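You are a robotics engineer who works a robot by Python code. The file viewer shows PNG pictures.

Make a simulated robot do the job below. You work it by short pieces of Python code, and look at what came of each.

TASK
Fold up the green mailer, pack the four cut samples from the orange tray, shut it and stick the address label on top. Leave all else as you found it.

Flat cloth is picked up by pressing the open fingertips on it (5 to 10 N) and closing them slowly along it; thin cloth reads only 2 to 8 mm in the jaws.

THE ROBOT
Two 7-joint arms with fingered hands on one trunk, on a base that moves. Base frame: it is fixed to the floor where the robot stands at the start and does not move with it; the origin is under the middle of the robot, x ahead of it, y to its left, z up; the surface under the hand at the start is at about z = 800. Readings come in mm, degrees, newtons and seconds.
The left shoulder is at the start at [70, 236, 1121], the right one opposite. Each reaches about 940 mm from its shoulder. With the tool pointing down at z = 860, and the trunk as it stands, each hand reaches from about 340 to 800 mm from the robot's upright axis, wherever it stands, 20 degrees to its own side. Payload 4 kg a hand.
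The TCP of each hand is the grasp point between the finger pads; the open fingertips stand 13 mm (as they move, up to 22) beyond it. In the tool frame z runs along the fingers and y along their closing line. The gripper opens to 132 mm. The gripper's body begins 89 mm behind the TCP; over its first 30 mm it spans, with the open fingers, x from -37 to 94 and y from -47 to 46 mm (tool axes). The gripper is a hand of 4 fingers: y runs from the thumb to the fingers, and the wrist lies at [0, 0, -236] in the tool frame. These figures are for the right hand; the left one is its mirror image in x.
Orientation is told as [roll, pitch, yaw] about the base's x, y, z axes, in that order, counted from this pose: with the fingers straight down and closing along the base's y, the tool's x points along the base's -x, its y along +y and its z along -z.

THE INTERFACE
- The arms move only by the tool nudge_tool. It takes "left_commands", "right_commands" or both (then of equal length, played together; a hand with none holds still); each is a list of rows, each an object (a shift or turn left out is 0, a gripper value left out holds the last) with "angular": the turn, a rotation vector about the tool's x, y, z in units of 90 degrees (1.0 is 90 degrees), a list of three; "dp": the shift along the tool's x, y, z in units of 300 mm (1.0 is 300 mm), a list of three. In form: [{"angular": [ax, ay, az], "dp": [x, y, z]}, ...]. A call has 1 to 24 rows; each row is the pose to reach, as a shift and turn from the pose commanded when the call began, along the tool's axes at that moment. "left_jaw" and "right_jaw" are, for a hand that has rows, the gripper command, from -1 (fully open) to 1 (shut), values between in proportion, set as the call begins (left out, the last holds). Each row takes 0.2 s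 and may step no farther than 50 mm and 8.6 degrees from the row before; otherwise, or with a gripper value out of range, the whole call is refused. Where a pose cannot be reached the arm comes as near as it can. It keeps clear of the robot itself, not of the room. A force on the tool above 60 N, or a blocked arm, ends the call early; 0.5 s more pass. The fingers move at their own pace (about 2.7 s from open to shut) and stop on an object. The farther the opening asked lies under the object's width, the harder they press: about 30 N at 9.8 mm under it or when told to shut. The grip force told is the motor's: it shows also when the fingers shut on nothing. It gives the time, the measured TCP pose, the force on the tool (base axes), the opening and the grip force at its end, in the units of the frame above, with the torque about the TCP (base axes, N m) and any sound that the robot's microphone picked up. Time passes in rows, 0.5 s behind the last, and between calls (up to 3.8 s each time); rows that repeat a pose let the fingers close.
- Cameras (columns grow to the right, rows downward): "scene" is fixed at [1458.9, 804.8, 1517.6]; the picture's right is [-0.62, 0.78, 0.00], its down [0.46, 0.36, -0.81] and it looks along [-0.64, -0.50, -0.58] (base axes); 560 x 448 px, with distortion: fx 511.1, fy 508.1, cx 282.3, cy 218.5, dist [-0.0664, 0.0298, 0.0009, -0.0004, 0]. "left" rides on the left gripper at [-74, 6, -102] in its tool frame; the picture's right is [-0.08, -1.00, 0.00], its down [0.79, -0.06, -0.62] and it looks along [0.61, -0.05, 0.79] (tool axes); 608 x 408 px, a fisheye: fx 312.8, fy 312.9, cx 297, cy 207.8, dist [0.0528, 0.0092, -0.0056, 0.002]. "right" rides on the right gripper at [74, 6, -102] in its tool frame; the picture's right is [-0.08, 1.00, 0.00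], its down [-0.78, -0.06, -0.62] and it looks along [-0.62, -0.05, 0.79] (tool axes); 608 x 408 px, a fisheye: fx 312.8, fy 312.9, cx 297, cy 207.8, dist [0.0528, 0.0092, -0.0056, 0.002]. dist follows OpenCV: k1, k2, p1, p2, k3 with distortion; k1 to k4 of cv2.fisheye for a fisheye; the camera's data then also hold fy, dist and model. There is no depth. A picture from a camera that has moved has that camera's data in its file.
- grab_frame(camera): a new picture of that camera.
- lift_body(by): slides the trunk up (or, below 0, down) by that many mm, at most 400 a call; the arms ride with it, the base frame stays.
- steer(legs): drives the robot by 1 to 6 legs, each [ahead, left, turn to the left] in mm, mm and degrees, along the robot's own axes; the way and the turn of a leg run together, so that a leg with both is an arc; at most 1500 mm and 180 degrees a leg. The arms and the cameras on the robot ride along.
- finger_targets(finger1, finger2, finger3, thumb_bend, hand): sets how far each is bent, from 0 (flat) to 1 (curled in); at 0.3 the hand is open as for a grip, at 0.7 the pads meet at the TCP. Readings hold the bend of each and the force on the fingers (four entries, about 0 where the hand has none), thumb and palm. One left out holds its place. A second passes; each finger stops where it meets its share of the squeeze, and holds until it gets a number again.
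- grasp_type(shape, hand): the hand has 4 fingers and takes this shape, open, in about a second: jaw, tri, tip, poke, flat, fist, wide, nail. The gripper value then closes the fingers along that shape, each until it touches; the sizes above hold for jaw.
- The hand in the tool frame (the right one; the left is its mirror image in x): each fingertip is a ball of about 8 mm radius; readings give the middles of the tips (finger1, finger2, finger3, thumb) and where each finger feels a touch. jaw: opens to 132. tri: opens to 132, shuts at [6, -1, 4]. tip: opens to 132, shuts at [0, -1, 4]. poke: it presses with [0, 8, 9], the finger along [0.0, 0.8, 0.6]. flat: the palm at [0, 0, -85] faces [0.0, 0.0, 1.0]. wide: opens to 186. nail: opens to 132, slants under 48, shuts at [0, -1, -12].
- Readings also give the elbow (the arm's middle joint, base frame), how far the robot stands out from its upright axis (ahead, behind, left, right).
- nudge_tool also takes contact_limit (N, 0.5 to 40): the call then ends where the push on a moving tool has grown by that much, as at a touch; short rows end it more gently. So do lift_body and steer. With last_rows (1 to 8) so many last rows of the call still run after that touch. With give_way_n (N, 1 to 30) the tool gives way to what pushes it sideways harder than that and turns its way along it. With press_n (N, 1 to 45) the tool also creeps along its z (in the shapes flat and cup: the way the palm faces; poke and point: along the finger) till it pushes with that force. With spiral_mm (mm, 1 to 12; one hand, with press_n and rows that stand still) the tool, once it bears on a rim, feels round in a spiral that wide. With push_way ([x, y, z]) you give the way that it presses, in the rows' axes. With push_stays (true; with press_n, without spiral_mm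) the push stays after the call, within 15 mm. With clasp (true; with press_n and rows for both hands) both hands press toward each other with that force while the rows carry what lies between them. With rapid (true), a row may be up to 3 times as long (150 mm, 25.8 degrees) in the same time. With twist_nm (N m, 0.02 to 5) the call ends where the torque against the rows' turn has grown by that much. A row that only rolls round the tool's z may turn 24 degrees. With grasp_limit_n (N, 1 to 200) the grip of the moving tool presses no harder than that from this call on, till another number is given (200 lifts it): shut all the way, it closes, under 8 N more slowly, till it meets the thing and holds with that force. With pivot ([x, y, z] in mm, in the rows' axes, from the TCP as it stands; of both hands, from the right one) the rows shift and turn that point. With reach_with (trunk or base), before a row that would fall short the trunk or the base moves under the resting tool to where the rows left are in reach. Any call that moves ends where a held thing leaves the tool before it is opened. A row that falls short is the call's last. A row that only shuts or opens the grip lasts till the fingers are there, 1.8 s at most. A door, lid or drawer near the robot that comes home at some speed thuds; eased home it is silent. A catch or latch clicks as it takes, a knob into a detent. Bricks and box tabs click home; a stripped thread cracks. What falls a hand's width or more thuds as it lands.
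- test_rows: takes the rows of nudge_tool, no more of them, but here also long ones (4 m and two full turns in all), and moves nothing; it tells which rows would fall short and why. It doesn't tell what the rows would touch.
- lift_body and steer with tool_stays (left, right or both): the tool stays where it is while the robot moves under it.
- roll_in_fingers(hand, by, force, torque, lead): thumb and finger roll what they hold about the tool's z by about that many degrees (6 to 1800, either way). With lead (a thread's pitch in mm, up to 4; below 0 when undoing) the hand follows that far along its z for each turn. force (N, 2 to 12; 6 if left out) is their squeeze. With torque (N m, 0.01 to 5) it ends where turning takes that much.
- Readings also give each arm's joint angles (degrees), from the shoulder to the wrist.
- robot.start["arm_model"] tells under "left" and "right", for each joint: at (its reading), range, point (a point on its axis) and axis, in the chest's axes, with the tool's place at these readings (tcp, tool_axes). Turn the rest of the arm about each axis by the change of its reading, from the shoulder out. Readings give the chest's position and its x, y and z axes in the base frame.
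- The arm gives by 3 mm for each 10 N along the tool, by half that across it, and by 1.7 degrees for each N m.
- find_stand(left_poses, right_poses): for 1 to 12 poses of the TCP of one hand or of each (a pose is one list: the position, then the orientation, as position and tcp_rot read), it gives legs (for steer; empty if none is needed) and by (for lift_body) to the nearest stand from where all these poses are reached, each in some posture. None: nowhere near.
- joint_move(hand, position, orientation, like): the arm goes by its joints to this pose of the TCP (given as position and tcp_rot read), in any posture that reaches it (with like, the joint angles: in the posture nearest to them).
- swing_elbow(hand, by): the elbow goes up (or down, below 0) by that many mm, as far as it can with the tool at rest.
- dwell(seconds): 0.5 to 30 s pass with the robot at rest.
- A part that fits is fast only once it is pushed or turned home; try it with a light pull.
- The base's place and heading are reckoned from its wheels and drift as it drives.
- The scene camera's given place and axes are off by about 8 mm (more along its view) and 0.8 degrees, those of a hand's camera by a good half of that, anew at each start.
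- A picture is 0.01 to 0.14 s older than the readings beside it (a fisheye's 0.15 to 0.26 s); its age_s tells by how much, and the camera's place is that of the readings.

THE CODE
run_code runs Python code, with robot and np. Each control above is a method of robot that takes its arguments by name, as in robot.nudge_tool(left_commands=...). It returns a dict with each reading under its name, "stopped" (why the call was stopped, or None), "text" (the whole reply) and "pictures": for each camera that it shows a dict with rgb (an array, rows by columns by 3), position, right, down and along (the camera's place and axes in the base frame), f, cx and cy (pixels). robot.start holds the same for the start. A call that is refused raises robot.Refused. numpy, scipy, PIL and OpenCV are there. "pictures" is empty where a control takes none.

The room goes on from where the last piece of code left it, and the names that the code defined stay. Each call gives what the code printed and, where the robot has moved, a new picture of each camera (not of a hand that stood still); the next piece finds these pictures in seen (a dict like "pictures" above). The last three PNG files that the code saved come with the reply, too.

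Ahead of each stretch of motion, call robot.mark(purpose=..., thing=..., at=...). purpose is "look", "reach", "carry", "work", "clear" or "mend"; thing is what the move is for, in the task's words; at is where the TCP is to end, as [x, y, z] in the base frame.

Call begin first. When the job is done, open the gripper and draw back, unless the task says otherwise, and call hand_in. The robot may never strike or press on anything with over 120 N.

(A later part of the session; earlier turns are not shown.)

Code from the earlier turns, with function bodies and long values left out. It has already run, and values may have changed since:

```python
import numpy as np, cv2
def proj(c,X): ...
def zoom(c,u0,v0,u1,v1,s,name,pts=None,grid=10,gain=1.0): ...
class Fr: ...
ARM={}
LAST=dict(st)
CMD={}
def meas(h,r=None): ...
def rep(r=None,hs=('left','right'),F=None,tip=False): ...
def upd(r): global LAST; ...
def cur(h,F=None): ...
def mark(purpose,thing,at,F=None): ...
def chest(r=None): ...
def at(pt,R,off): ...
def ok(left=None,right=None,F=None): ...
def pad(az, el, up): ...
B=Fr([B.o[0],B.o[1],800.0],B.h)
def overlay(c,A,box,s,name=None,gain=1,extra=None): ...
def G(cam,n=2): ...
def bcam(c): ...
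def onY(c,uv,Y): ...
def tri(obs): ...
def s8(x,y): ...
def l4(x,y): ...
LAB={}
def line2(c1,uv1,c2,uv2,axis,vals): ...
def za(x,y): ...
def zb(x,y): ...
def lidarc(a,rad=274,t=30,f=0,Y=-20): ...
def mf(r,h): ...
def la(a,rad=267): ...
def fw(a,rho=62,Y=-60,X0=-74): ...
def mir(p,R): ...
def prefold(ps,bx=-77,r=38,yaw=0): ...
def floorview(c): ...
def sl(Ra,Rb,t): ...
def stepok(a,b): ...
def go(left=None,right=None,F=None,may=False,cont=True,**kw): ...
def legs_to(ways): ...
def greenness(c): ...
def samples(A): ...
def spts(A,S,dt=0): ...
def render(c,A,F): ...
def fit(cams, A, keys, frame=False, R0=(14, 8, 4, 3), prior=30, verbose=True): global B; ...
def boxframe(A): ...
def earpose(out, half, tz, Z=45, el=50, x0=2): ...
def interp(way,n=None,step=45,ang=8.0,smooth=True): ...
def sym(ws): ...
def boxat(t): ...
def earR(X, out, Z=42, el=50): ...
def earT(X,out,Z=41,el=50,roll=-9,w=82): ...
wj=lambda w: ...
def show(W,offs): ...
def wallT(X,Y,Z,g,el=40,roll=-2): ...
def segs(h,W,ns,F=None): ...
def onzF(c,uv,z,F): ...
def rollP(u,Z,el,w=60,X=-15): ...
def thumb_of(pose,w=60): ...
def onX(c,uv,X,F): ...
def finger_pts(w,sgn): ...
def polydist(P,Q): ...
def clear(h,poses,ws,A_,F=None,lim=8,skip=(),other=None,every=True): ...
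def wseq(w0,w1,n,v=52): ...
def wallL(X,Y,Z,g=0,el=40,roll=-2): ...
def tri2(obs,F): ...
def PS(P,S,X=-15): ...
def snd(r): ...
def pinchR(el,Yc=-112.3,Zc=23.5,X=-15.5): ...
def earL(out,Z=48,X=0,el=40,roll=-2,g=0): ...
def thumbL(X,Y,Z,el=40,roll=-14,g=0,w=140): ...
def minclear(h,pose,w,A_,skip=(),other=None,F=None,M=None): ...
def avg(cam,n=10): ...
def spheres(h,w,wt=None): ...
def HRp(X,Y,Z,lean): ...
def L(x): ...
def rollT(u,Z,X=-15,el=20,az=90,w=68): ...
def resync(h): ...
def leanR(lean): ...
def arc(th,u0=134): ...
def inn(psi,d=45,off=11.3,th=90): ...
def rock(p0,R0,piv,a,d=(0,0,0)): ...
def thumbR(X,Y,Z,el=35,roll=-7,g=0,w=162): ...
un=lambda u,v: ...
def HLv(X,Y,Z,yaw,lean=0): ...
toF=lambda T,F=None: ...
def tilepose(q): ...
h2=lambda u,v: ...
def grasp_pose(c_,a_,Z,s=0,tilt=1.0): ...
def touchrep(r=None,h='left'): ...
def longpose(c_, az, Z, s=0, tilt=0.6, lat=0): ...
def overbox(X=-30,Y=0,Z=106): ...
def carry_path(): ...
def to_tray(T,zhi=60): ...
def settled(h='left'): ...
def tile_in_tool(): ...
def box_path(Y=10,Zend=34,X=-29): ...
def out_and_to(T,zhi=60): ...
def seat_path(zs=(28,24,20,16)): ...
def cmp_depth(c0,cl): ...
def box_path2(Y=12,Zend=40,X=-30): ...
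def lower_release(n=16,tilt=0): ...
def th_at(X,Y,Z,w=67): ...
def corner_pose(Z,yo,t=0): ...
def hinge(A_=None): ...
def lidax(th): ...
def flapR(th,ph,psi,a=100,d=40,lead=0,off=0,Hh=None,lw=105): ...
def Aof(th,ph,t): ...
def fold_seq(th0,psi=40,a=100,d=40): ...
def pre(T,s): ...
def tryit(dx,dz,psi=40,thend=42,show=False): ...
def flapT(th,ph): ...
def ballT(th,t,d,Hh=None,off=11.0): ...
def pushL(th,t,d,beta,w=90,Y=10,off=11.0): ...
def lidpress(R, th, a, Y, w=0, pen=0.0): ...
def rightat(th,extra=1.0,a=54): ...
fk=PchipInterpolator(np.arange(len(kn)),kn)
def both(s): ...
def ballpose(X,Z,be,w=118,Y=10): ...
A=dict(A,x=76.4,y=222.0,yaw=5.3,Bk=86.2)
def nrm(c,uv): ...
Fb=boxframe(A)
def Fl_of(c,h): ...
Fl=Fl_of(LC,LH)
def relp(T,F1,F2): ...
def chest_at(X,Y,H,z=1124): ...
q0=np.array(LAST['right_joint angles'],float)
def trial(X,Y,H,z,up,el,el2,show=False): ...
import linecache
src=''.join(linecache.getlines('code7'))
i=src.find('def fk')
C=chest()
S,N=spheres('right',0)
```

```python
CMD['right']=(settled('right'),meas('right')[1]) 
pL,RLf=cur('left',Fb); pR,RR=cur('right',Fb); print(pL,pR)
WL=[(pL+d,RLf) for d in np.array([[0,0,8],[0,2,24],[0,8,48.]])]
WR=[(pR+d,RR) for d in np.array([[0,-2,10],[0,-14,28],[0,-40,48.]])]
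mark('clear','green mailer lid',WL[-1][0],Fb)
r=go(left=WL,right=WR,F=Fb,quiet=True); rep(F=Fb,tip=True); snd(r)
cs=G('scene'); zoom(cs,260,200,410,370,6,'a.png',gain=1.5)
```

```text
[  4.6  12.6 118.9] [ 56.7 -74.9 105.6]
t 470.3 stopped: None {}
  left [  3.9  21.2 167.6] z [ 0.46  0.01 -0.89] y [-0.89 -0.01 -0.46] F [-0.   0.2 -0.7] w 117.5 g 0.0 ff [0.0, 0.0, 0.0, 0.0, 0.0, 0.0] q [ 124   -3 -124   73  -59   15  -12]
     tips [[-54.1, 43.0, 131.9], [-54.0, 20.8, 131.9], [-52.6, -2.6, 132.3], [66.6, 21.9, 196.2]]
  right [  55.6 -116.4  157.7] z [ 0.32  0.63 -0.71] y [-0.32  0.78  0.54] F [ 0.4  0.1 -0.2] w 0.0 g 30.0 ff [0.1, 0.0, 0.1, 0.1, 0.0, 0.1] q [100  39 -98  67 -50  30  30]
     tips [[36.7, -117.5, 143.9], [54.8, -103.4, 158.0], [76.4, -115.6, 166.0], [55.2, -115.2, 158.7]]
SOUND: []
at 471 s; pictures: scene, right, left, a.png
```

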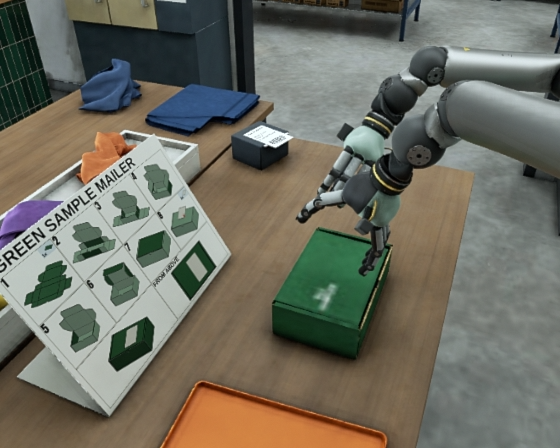

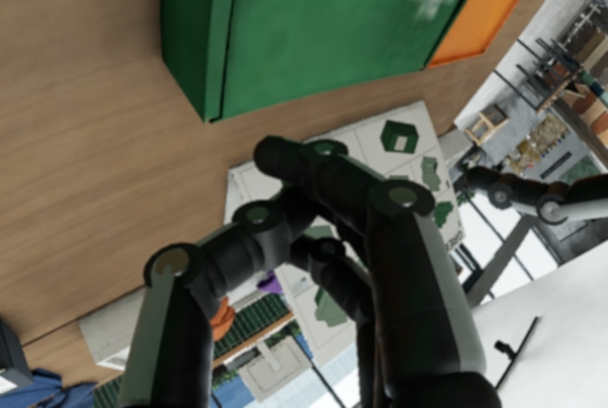

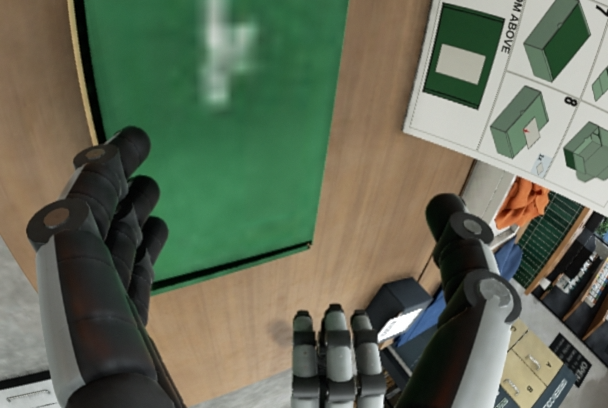

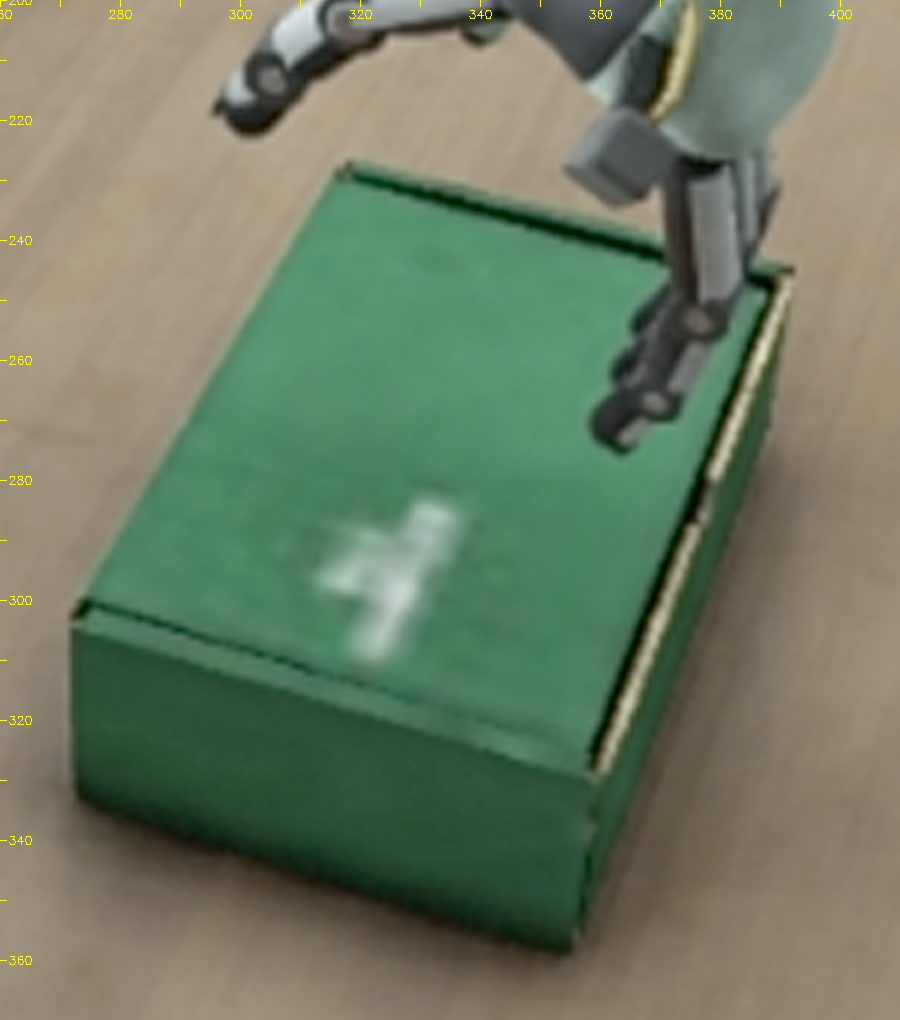

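```python
A=dict(A,Bk=87.5); A=Aof(91,90,88)
ST=(-530,120,2.0)
x,y,hh=LAST['robot x, y, heading']; F0=Fr([x,y,800],hh); p=B.w([ST[0],ST[1],0]); F1=Fr(p,B.h+ST[2])
def predrive(T,F):  # pose in F after the drive -> pose in Fb before it
    pl,Rl=relp(T,F,F1); return relp((pl,Rl),F0,Fb)
TR=predrive((np.array([-105,0,135.]),pad(0,20,1)),Fl)
TL=predrive(ballpose(15,15,185,20),Fb)
print(TR[0],TL[0])
pR,RR=cur('right',Fb)
WR=interp([(pR,RR),TR],step=40,ang=7.6); WL=interp([cur('left',Fb),TL],n=len(WR))
clear('right',WR,np.linspace(0,40,len(WR)),A,other=[(w,118) for w in WL],lim=25)
print(ok(left=WL,right=WR,F=Fb)); print(legs_to([ST]))
```

```text
[  85.1 -273.7  135. ] [-91.7 134.6   8.5]
0 [  58 -127  156] w0 
1 [  60 -137  155] w3 
2 [  62 -148  153] w6 
3 [  63 -158  152] w9 
4 [  65 -169  150] w11 
5 [  67 -179  149] w14 
6 [  69 -190  147] w17 
7 [  71 -200  146] w20 
8 [  73 -211  144] w23 
9 [  75 -221  143] w26 
10 [  77 -232  141] w29 
11 [  79 -242  140] w31 
12 [  81 -253  138] w34 
13 [  83 -263  137] w37 
14 [  85 -274  135] w40 
left hand would fall short: row 8, 9, 10, 11, 12, 13, 14, 15, 16, 17, 18, 19, 20 (row 8: joint 2, 3, 5 at its end (1 is at the shoulder); short by 10.0 mm and 7.0 degrees; the last pose is in reach with the trunk moved by -250.0 mm; with reach_with the robot looks for a place from which the rows are in reach)
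left fingertips at the last pose, as now bent (base frame): [[994.0, 490.0, 819.0], [973.0, 482.0, 819.0], [951.0, 474.0, 819.0], [927.0, 608.0, 805.0]]
right fingertips at the last pose, as now bent (base frame): [[632.0, 257.0, 930.0], [609.0, 247.0, 940.0], [586.0, 257.0, 929.0], [609.0, 258.0, 933.0]]
False
[[87.0, -85.0, -3.5]]
at 473 s; pictures: scene
```

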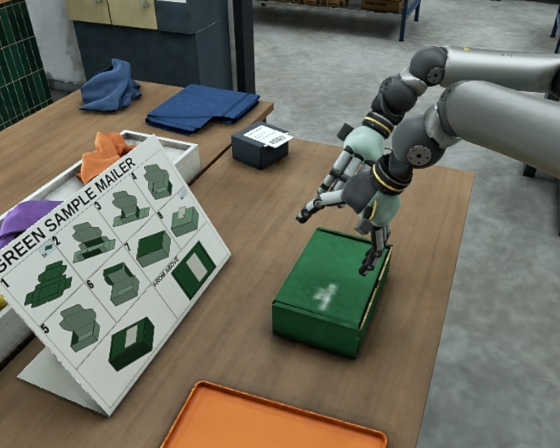

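```python
TL=predrive(ballpose(5,175,22,Y=15),Fb); print(TL[0])
WL=interp([cur('left',Fb),TL],n=len(WR))
clear('left',WL,118,A,other=[(w,30) for w in WR],lim=25,every=False)
assert WL[-1][0][2]>180
mark('reach','address label',Fl.w([-105,0,135.]),Fr([0,0,0],0))
r=go(left=WL,right=WR,F=Fb,right_jaw=wj(44),quiet=True); rep(F=Fb)
c1=G('right')
r=upd(robot.steer(legs=legs_to([ST]))); print(r['stopped'],r['robot x, y, heading'])
for h in ('left','right'): CMD[h]=meas(h)
rep(F=Fb); rep(F=Fl,hs=('right',))
cr=G('right'); cl=G('left'); cs=G('scene')
P=B.w(np.array(list(LAB.values())))
zoom(cr,0,0,608,408,2,'c.png',pts=None); overlay(cl,A,(0,0,608,408),2,'b.png')
print(proj(cr,P))
```

```text
[-24.4 143.8 204.7]
t 477.2 stopped: None {}
  left [-22.4 144.8 202.2] z [ 0.38  0.02 -0.92] y [-0.92 -0.05 -0.38] F [-0.5  0.8  0.6] w 117.5 g 0.1 ff [0.0, 0.0, 0.0, 0.1, 0.1, 0.1] q [ 130   14 -125   85  -62   19  -17]
  right [  86.3 -273.7  133. ] z [ 0.9  -0.26 -0.35] y [ 0.33 -0.1   0.94] F [-0.7 -0.2  0.8] w 42.9 g 0.0 ff [0.0, 0.0, 0.0, 0.0, 0.0, 0.0] q [ 72  52 -78  99 -21 -62 104]
None [625.4, 995.1, -76.2]
t 479.1 stopped: None {}
  left [ 63.6  16.2 204.1] z [ 0.38 -0.01 -0.92] y [-0.92  0.01 -0.38] F [ 0.5 -0.3  0.3] w 117.5 g 0.1 ff [0.1, 0.0, 0.1, 0.0, 0.0, 0.0] q [ 130   14 -125   85  -62   19  -17]
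  right [ 147.7 -407.5  133.9] z [ 0.88 -0.32 -0.35] y [ 0.33 -0.12  0.94] F [-0.1  0.4  0.2] w 42.9 g 0.1 ff [0.0, 0.1, 0.0, 0.0, 0.0, 0.0] q [ 72  52 -78  99 -21 -62 104]
t 479.1 stopped: None {}
  right [-106.3    0.5  133.9] z [ 0.94  0.   -0.35] y [0.35 0.   0.94] F [-0.2  0.4  0.2] w 42.9 g 0.1 ff [0.0, 0.1, 0.0, 0.0, 0.0, 0.0] q [ 72  52 -78  99 -21 -62 104]
[[275.9 154.3]
 [262.4  58. ]
 [318.2 106. ]
 [313.8  36.8]]
at 479 s; pictures: scene, right, left, c.png, b.png
```

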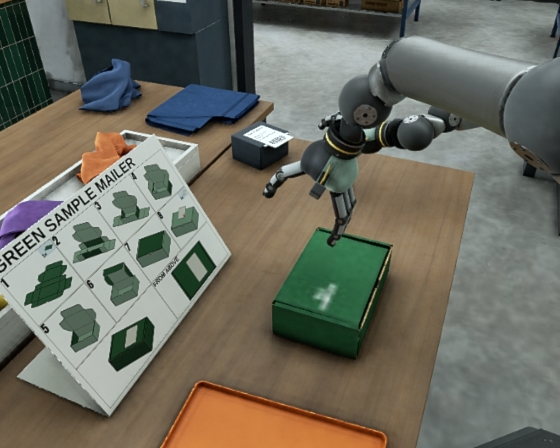

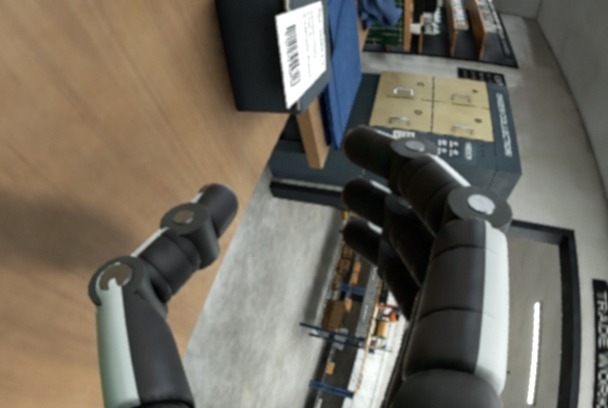

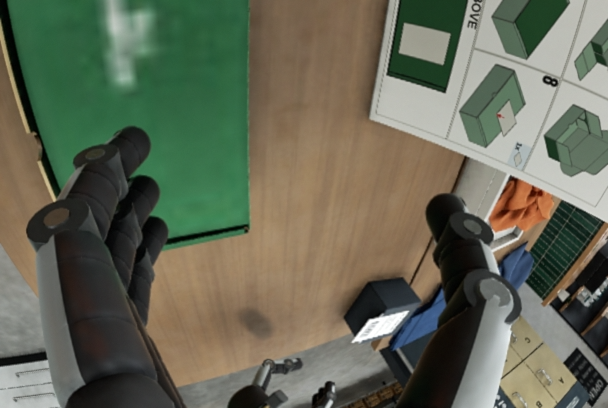

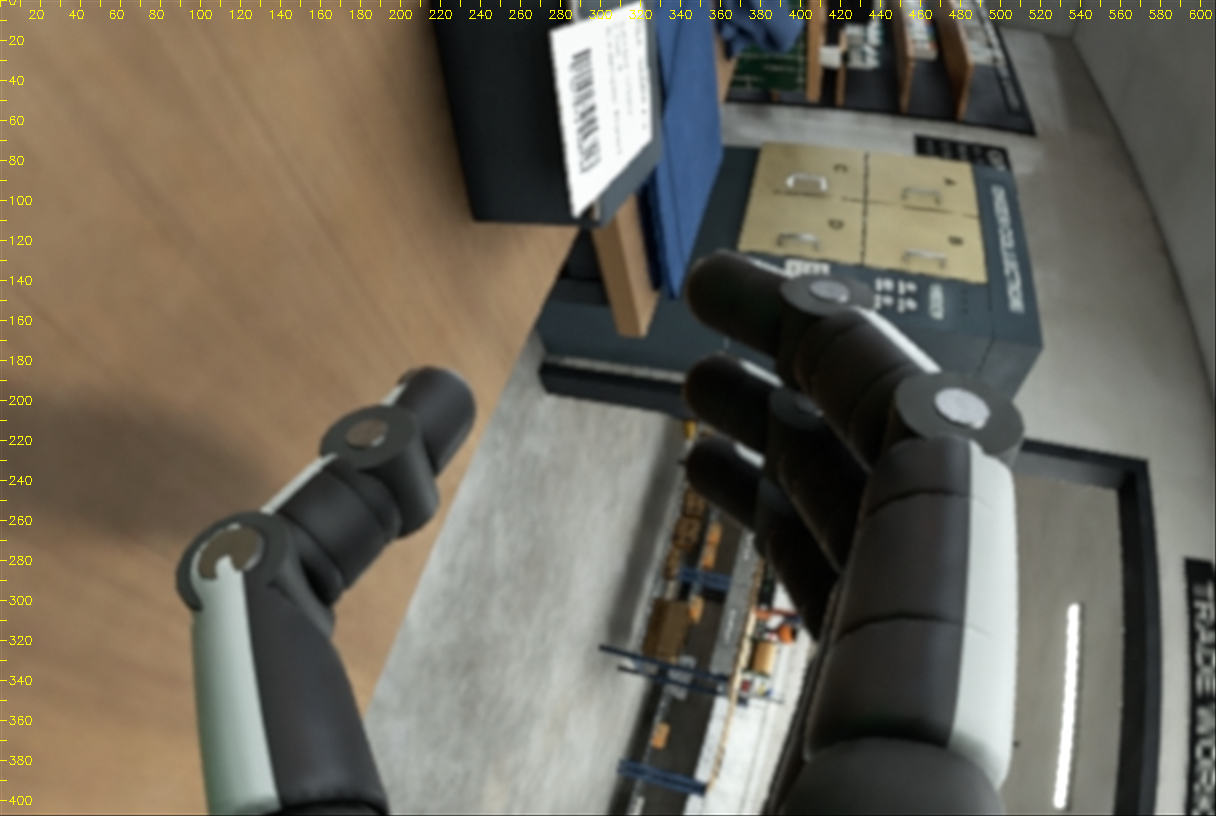

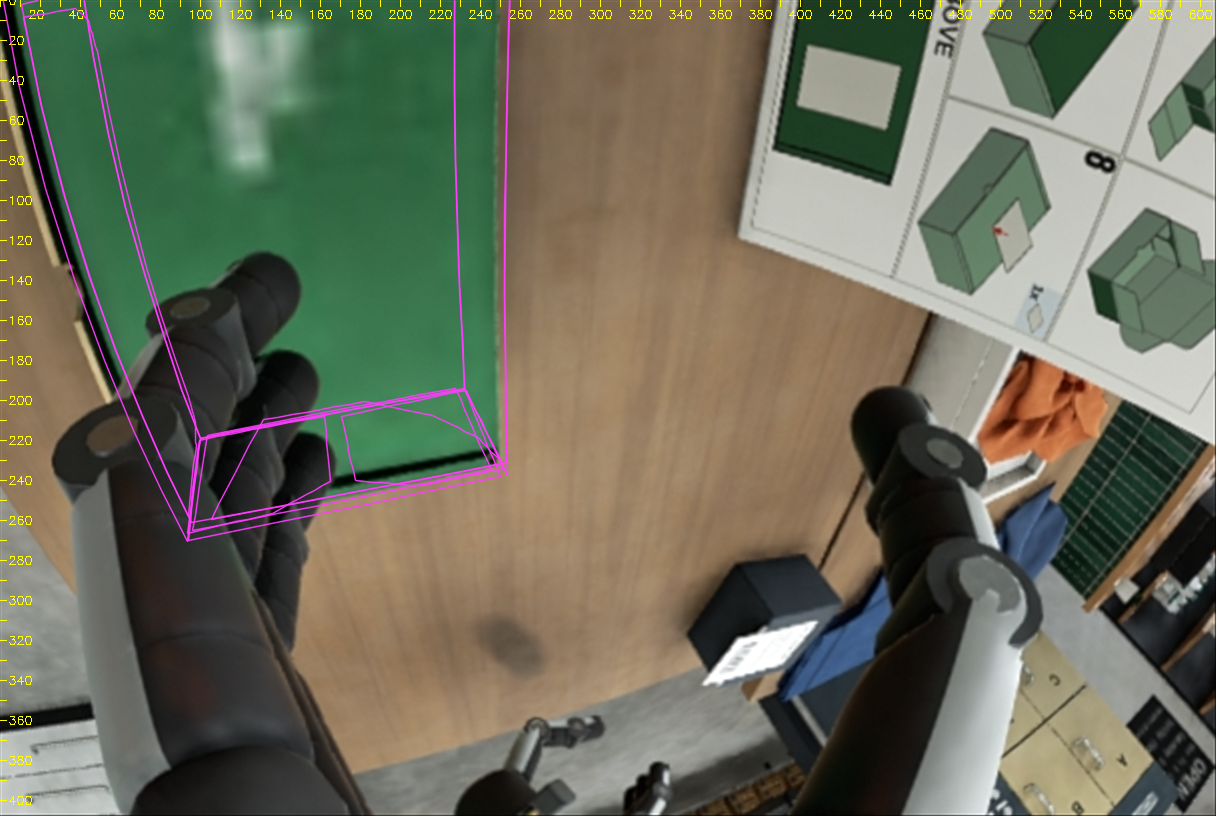

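```python
zoom(cr,250,0,350,125,8,'a.png',gain=0.8); zoom(cl,335,270,430,355,10,'b.png',gain=0.9); zoom(c1,230,0,380,160,6,'c.png',gain=0.8)
```

```text
at 479 s; pictures: a.png, b.png, c.png
```

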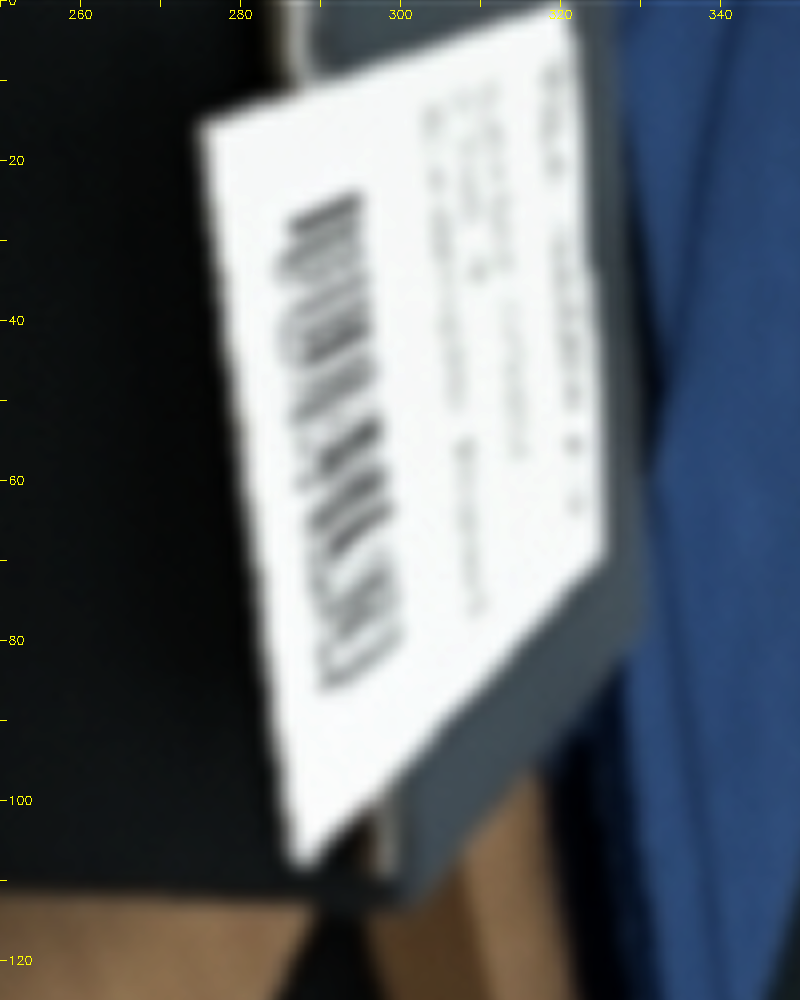

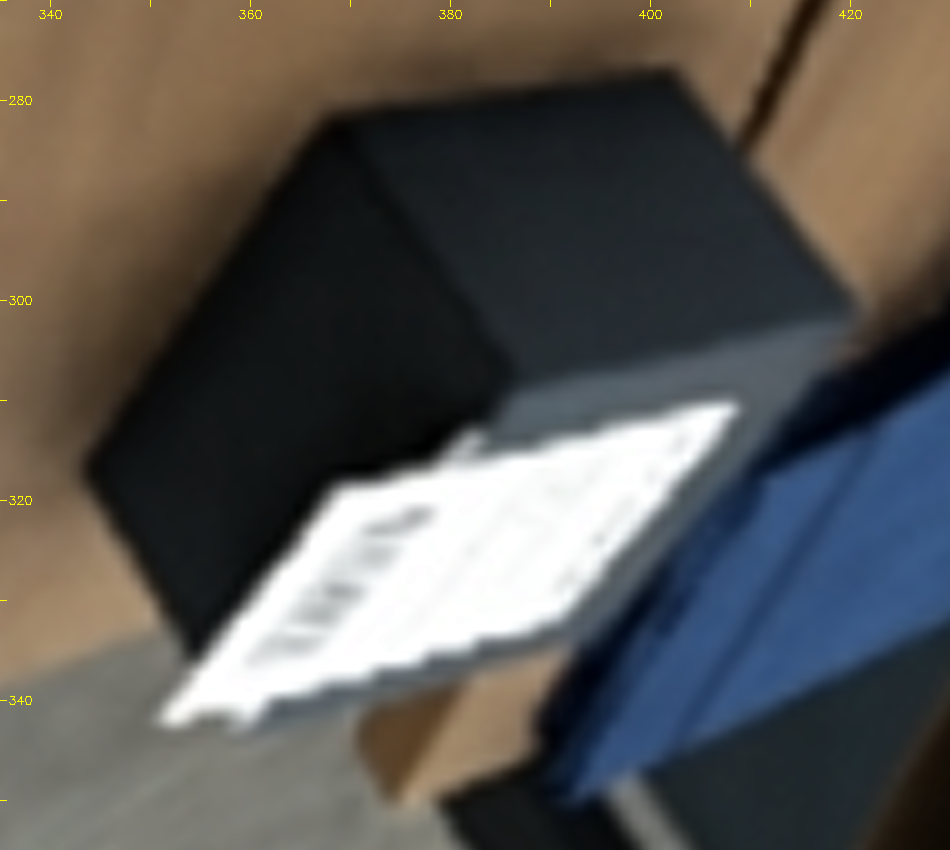

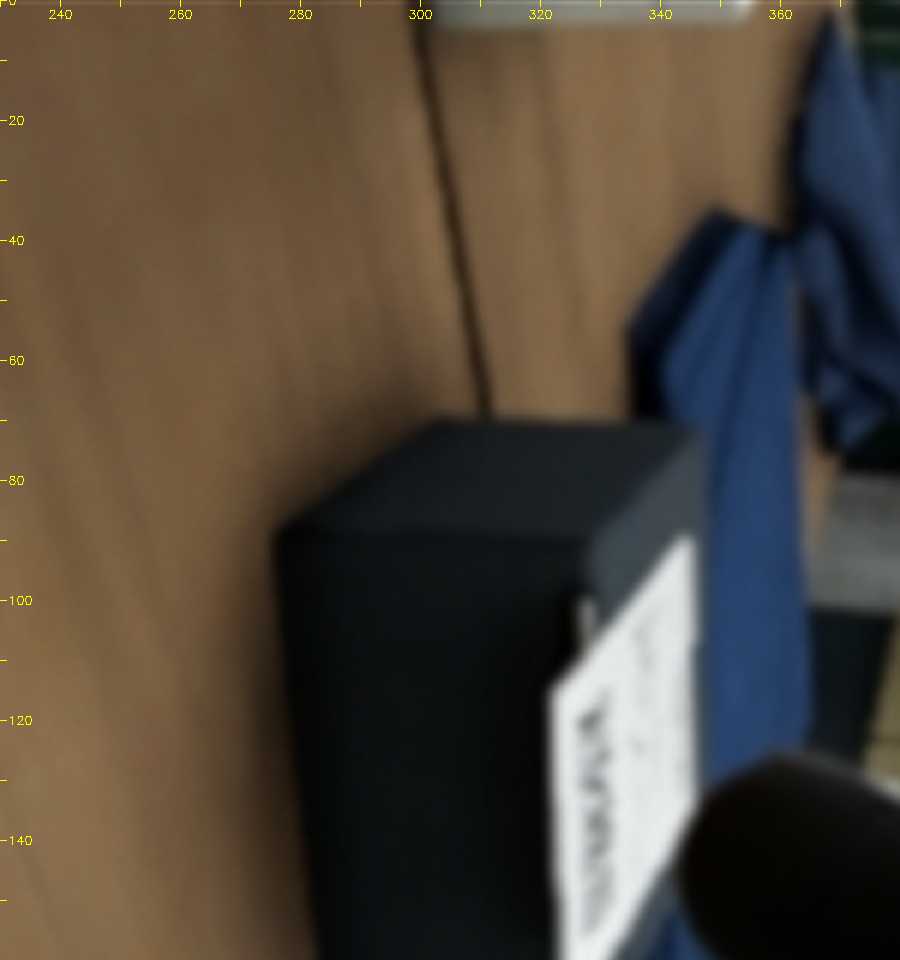

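```python
o=-0.45
Rr={'freeL':(274.8,15.3),'freeR':(286.3,109.3),'backR':(325.6,69),'backL':(321.5,-0.5)}
Ll={'freeL':(368.2,319),'freeR':(350.7,342.7),'backR':(391.8,332.7),'backL':(409,310)}
LB={}
for k in Rr:
    a=np.array(Rr[k])+o; b=np.array(Ll[k])+o
    P=tri2([(cr,a),(cl,b)],Fl); LB[k]=P
    print(k,P.round(1),'res',(proj(cr,Fl.w(P))-a).round(1),(proj(cl,Fl.w(P))-b).round(1),'onz R',onzF(cr,a,75.5,Fl).round(1),'L',onzF(cl,b,75.5,Fl).round(1))
print('c1 freeL',onzF(c1,(321.1,114.6),75.5,Fl), tri2([(cr,np.array(Rr['freeL'])+o),(c1,(321.1,114.6))],Fl))
print('foot',onzF(cr,(235.5,109.5),0,Fl),onzF(cl,(342.7,316.5),0,Fl),onzF(cl,(367.5,281),0,Fl))
```

```text
freeL [20.3 67.2 75.8] res [-2.5  0.1] [0.7 0.7] onz R [[25.2 66.9 75.5]] L [[17.  69.6 75.5]]
freeR [24.5 -8.7 77. ] res [-0.7  0. ] [0.2 0.2] onz R [[ 29.3 -10.6  75.5]] L [[ 26.2 -10.7  75.5]]
backR [141.7  -2.6  78.4] res [0.1 0. ] [-0.  -0.1] onz R [[151.1  -4.9  75.5]] L [[149.4  -8.8  75.5]]
backL [133.7  74.7  77.8] res [-1.8 -0.2] [0.5 0.7] onz R [[148.1  74.2  75.5]] L [[134.6  74.1  75.5]]
c1 freeL [[22.5 67.  75.5]] [24.3 66.7 75.4]
foot [[ 68.3 -28.8   0. ]] [[ 64.1 -30.2   0. ]] [[58. 87.  0.]]
at 479 s; pictures: none, as the robot has not moved
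```

```python
Fl=Fr(Fl.w([23.5,29,0]),Fl.h+3.2)
Rg=pad(0,10,1)
Tg=at(np.array([13,0,76.]),Rg,[0,-1,4.5]); Tp=(Tg[0]-45*Rg[:,2],Rg)
W=interp([cur('right',Fl),Tp],n=4,step=35); print(len(W),Tp[0],Tg[0])
print(ok(right=W+interp([Tp,Tg],n=2),F=Fl))
mark('reach','address label',Tp[0],Fl)
r=go(right=W,F=Fl,quiet=True); rep(F=Fl,hs=('right',),tip=True)
cr2=G('right')
LP=np.array([[0,38,76],[0,-38,76],[115,-38,76],[115,38,76.]])
uv=proj(cr2,Fl.w(LP)); print(uv)
zoom(cr2,220,0,400,220,5,'a.png',pts=uv,gain=0.9)
```

```text
4 [-35.6   0.   85.6] [ 8.7  0.  77.8]
True
t 481.0 stopped: None {}
  right [-34.8  -0.5  83.5] z [ 0.98 -0.   -0.17] y [ 0.17 -0.01  0.98] F [-0.2  1.   0.1] w 42.8 g 0.0 ff [0.0, 0.0, 0.0, 0.0, 0.0, 0.0] q [ 74  39 -98  70  13 -46  92]
     tips [[-23.6, 22.3, 112.5], [-24.6, -1.1, 112.7], [-23.9, -24.1, 110.6], [-36.6, -0.2, 51.2]]
[[280.6  88.4]
 [294.9 217.4]
 [318.5 132.8]
 [313.4  45.5]]
at 481 s; pictures: scene, right, a.png
```

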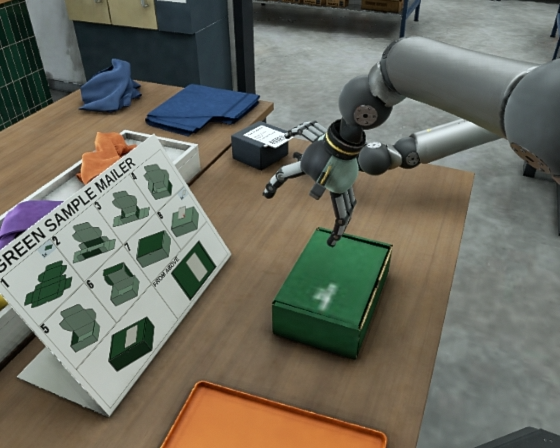

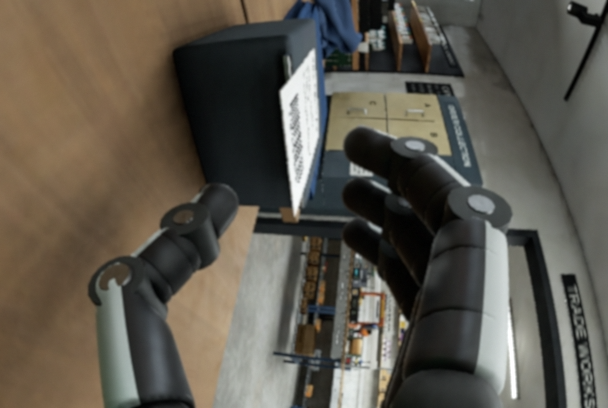

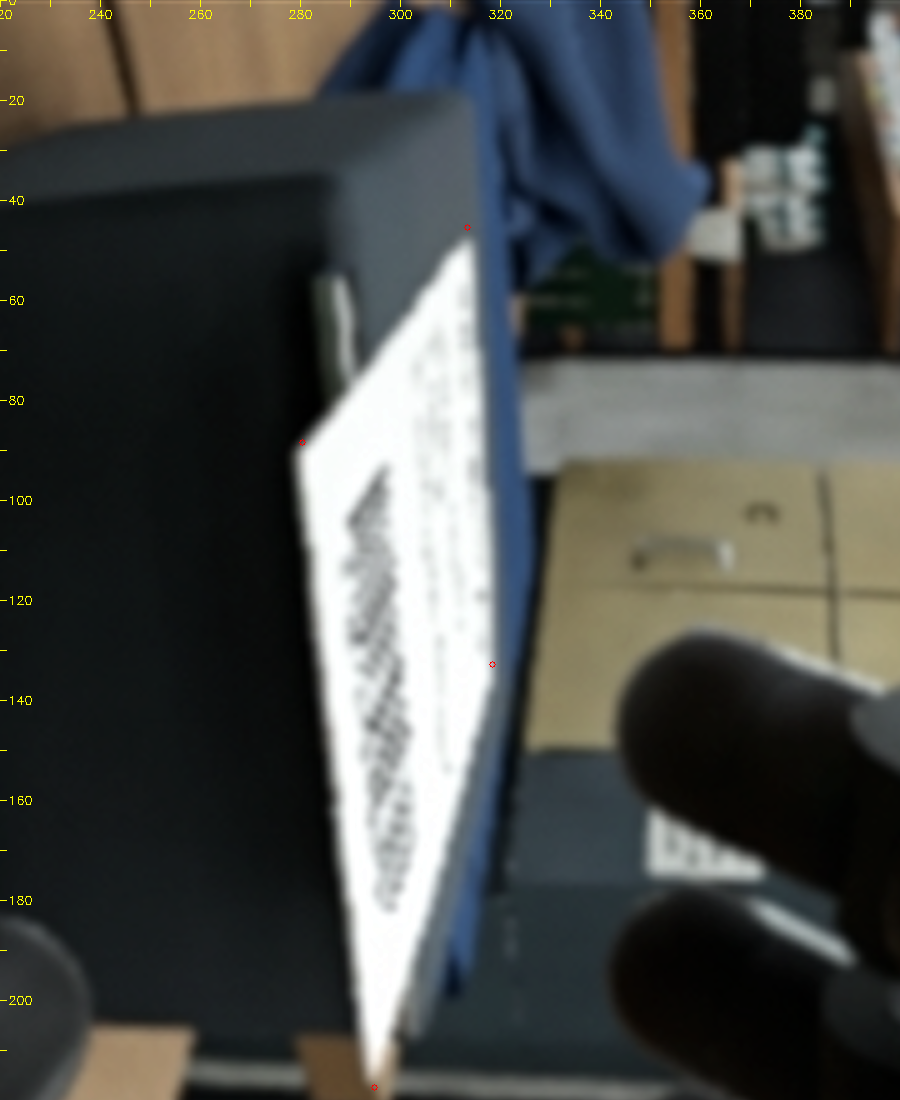

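```python
Tg2=(Tg[0]+[0.3,0.4,1.3],Rg)
mark('reach','address label',Tg2[0],Fl)
r=go(right=interp([cur('right',Fl),Tg2],n=3),F=Fl,right_jaw=wj(22),quiet=True); rep(F=Fl,hs=('right',),tip=True)
r=go(right=[Tg2]*3,F=Fl,right_jaw=1,grasp_limit_n=6,quiet=True); rep(F=Fl,hs=('right',),tip=True); snd(r)
cr2=G('right'); zoom(cr2,180,20,420,330,4,'a.png',gain=1.2)
```

```text
t 482.1 stopped: None {}
  right [ 9.1  1.4 76.7] z [ 0.98 -0.   -0.17] y [ 0.17 -0.01  0.98] F [-0.2 -0.3  0.6] w 22.0 g 0.0 ff [0.0, 0.1, 0.1, 0.0, 0.0, 0.0] q [ 73  31 -95  55  10 -37  93]
     tips [[17.9, 24.6, 94.7], [18.3, 1.2, 95.3], [17.2, -22.6, 94.1], [8.3, 1.4, 56.5]]
t 484.3 stopped: None {}
  right [ 9.9  1.  77.1] z [ 0.98 -0.   -0.17] y [ 0.17 -0.01  0.98] F [1.9 0.9 0.6] w 0.0 g 6.2 ff [1.9, 1.3, 2.3, 0.0, 4.4, 0.1] q [ 73  31 -95  55  10 -37  93]
     tips [[16.1, 23.8, 83.2], [15.4, 0.9, 83.4], [16.3, -22.4, 83.0], [12.5, 0.5, 68.3]]
SOUND: []
at 484 s; pictures: scene, right, a.png
```

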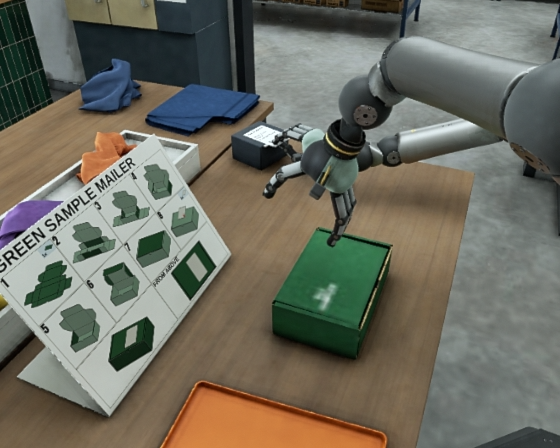

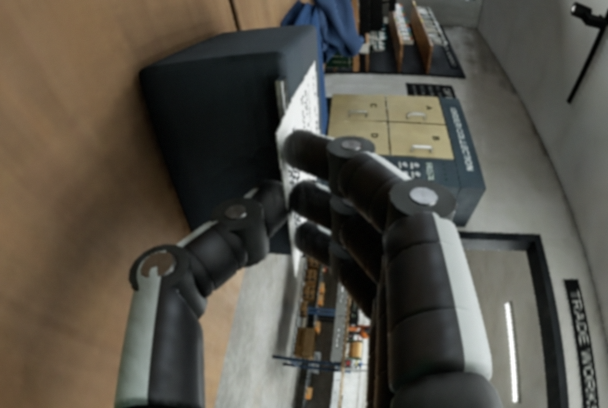

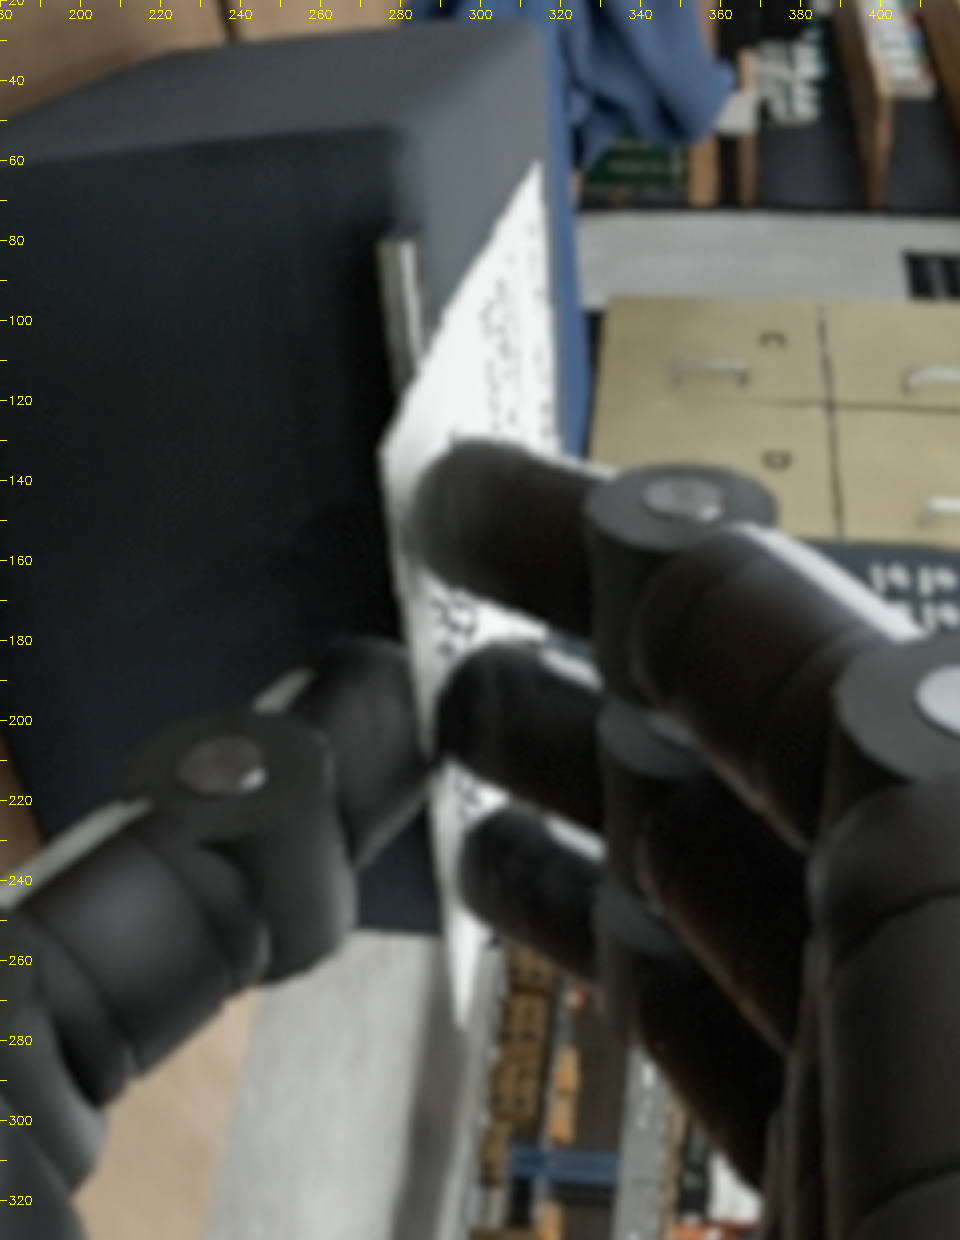

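```python
def labT(X,Z,el,Y=0.4,az=0): return at(np.array([X,Y,Z],float),pad(az,el,1),[0,-1,4.5])
p0,R0=cur('right',Fl); pin0=p0+R0@np.array([0,-1,4.5]); print(pin0)
W=[labT(pin0[0]+x,pin0[2]+z,e,pin0[1]) for x,z,e in [(0.5,6,12),(2,13,15),(4,20,18),(6.5,27,21),(9,34,24)]]
mark('work','address label',W[-1][0],Fl)
r=go(right=W,F=Fl,contact_limit=5,grasp_limit_n=9,quiet=True,cont=False); rep(F=Fl,hs=('right',),tip=True); snd(r)
cr2=G('right'); zoom(cr2,120,0,420,330,3,'a.png',gain=1.2)
cs=G('scene'); zoom(cs,225,95,335,175,9,'b.png',gain=1.2)
```

```text
[13.3  0.4 77.3]
t 486.1 stopped: None {}
  right [ 19.1  -0.  114.2] z [ 0.91 -0.   -0.41] y [ 0.41 -0.    0.91] F [-0.2 -0.8  0.2] w 0.0 g 8.8 ff [0.0, 4.9, 0.4, 0.1, 6.3, 0.0] q [ 80  31 -83  52 -19 -35  97]
     tips [[23.5, 22.8, 114.3], [26.9, -0.1, 119.8], [24.2, -22.8, 115.2], [18.5, 0.3, 109.2]]
SOUND: []
at 486 s; pictures: scene, right, a.png, b.png
```

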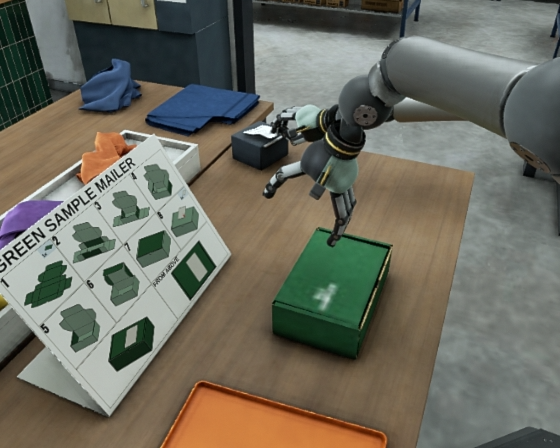

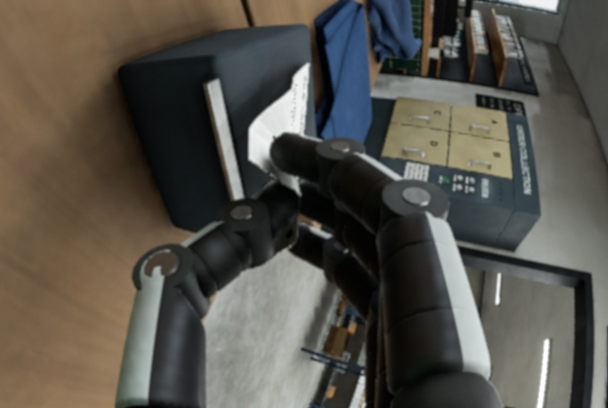

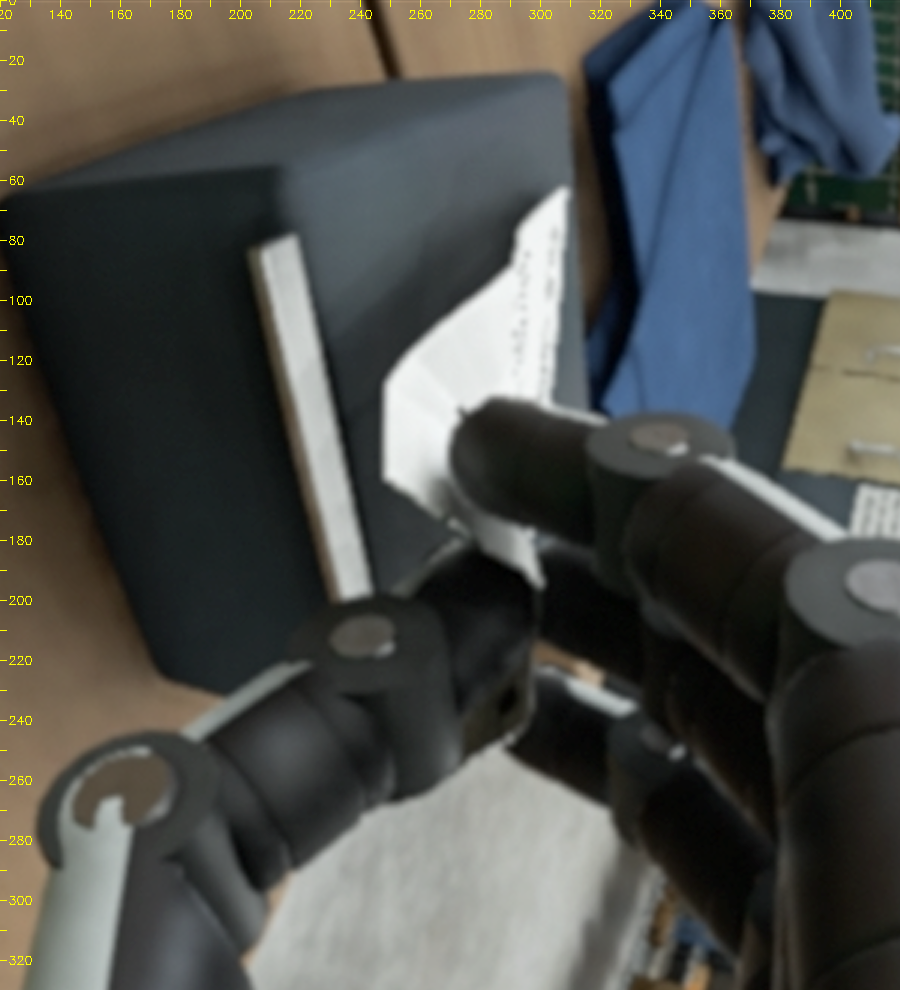

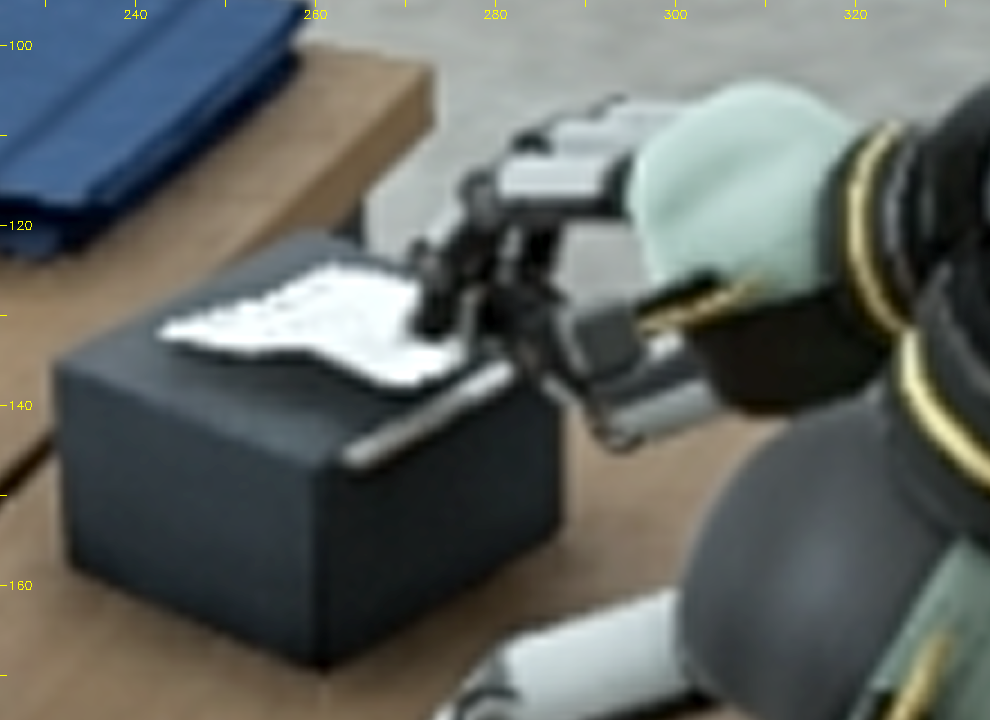

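```python
cr2=G('right',3); cl=G('left',3); cs=G('scene',3)
zoom(cr2,230,50,350,270,5,'a.png',gain=1.6); zoom(cl,320,280,430,380,9,'b.png',gain=1.3); zoom(cs,236,110,296,152,16,'c.png',gain=1.0)
print(LAST['text'][-1500:])
```

```text
time: 486.1
left_position: [881.0, 363.2, 1003.8]
left_tcp_rot: [-22.5, 0.3, 16.4]
left_wrist_force: [-0.7, 0.2, 0.3]
left_moment: [-0.02, 0.05, 0.0]
left_gripper_width: 117.5
left_gripper_force: 0.1
left_shape: wide
left_bend: [0.34, 0.34, 0.34, 0.34]
left_finger forces: [0.0, 0.1, 0.0, 0.1, 0.1, 0.1]
left_fingertips: [[-22.5, 67.7, 4.8], [-0.3, 67.9, 4.7], [23.2, 66.7, 4.8], [0.1, -68.8, 3.8]]
left_joint angles: [130.4, 13.9, -124.8, 85.2, -61.7, 19.3, -16.6]
left_elbow: [991.6, 729.6, 1332.9]
right_position: [520.3, 10.3, 914.2]
right_tcp_rot: [66.1, 0.1, 179.9]
right_wrist_force: [-0.8, 0.2, 0.2]
right_moment: [-0.01, -0.03, -0.01]
right_gripper_width: 0.0
right_gripper_force: 8.8
right_shape: wide
right_bend: [0.73, 0.7, 0.72, 0.7]
right_finger forces: [0.0, 4.9, 0.4, 0.1, 6.3, 0.0]
right_fingertips: [[22.8, 1.8, 4.0], [-0.1, 8.3, 4.9], [-22.8, 3.0, 4.3], [0.3, -4.8, 1.5]]
right_touch: [-, [1.7, 3.0, 3.9], [-17.3, -0.8, 2.9], [-0.9, 1.9, 3.0]]
right_joint angles: [79.5, 30.8, -83.4, 52.4, -18.7, -34.7, 97.1]
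right_elbow: [344.5, 535.3, 1069.4]
right joints allow a turn about the tool's z of: [310.0, -320.0]
trunk travel left (down, up): [-603.0, 337.0]
robot x, y, heading: [625.5, 995.2, -76.2]
stands out: [952.0, 288.0, 373.0, 457.0]
chest position: [625.7, 990.7, 1124.4]
chest axes: [[0.2367, -0.9716, -0.0045], [0.9716, 0.2367, 0.0006], [0.0005, -0.0045, 1.0]]
at 486 s; pictures: a.png, b.png, c.png
```

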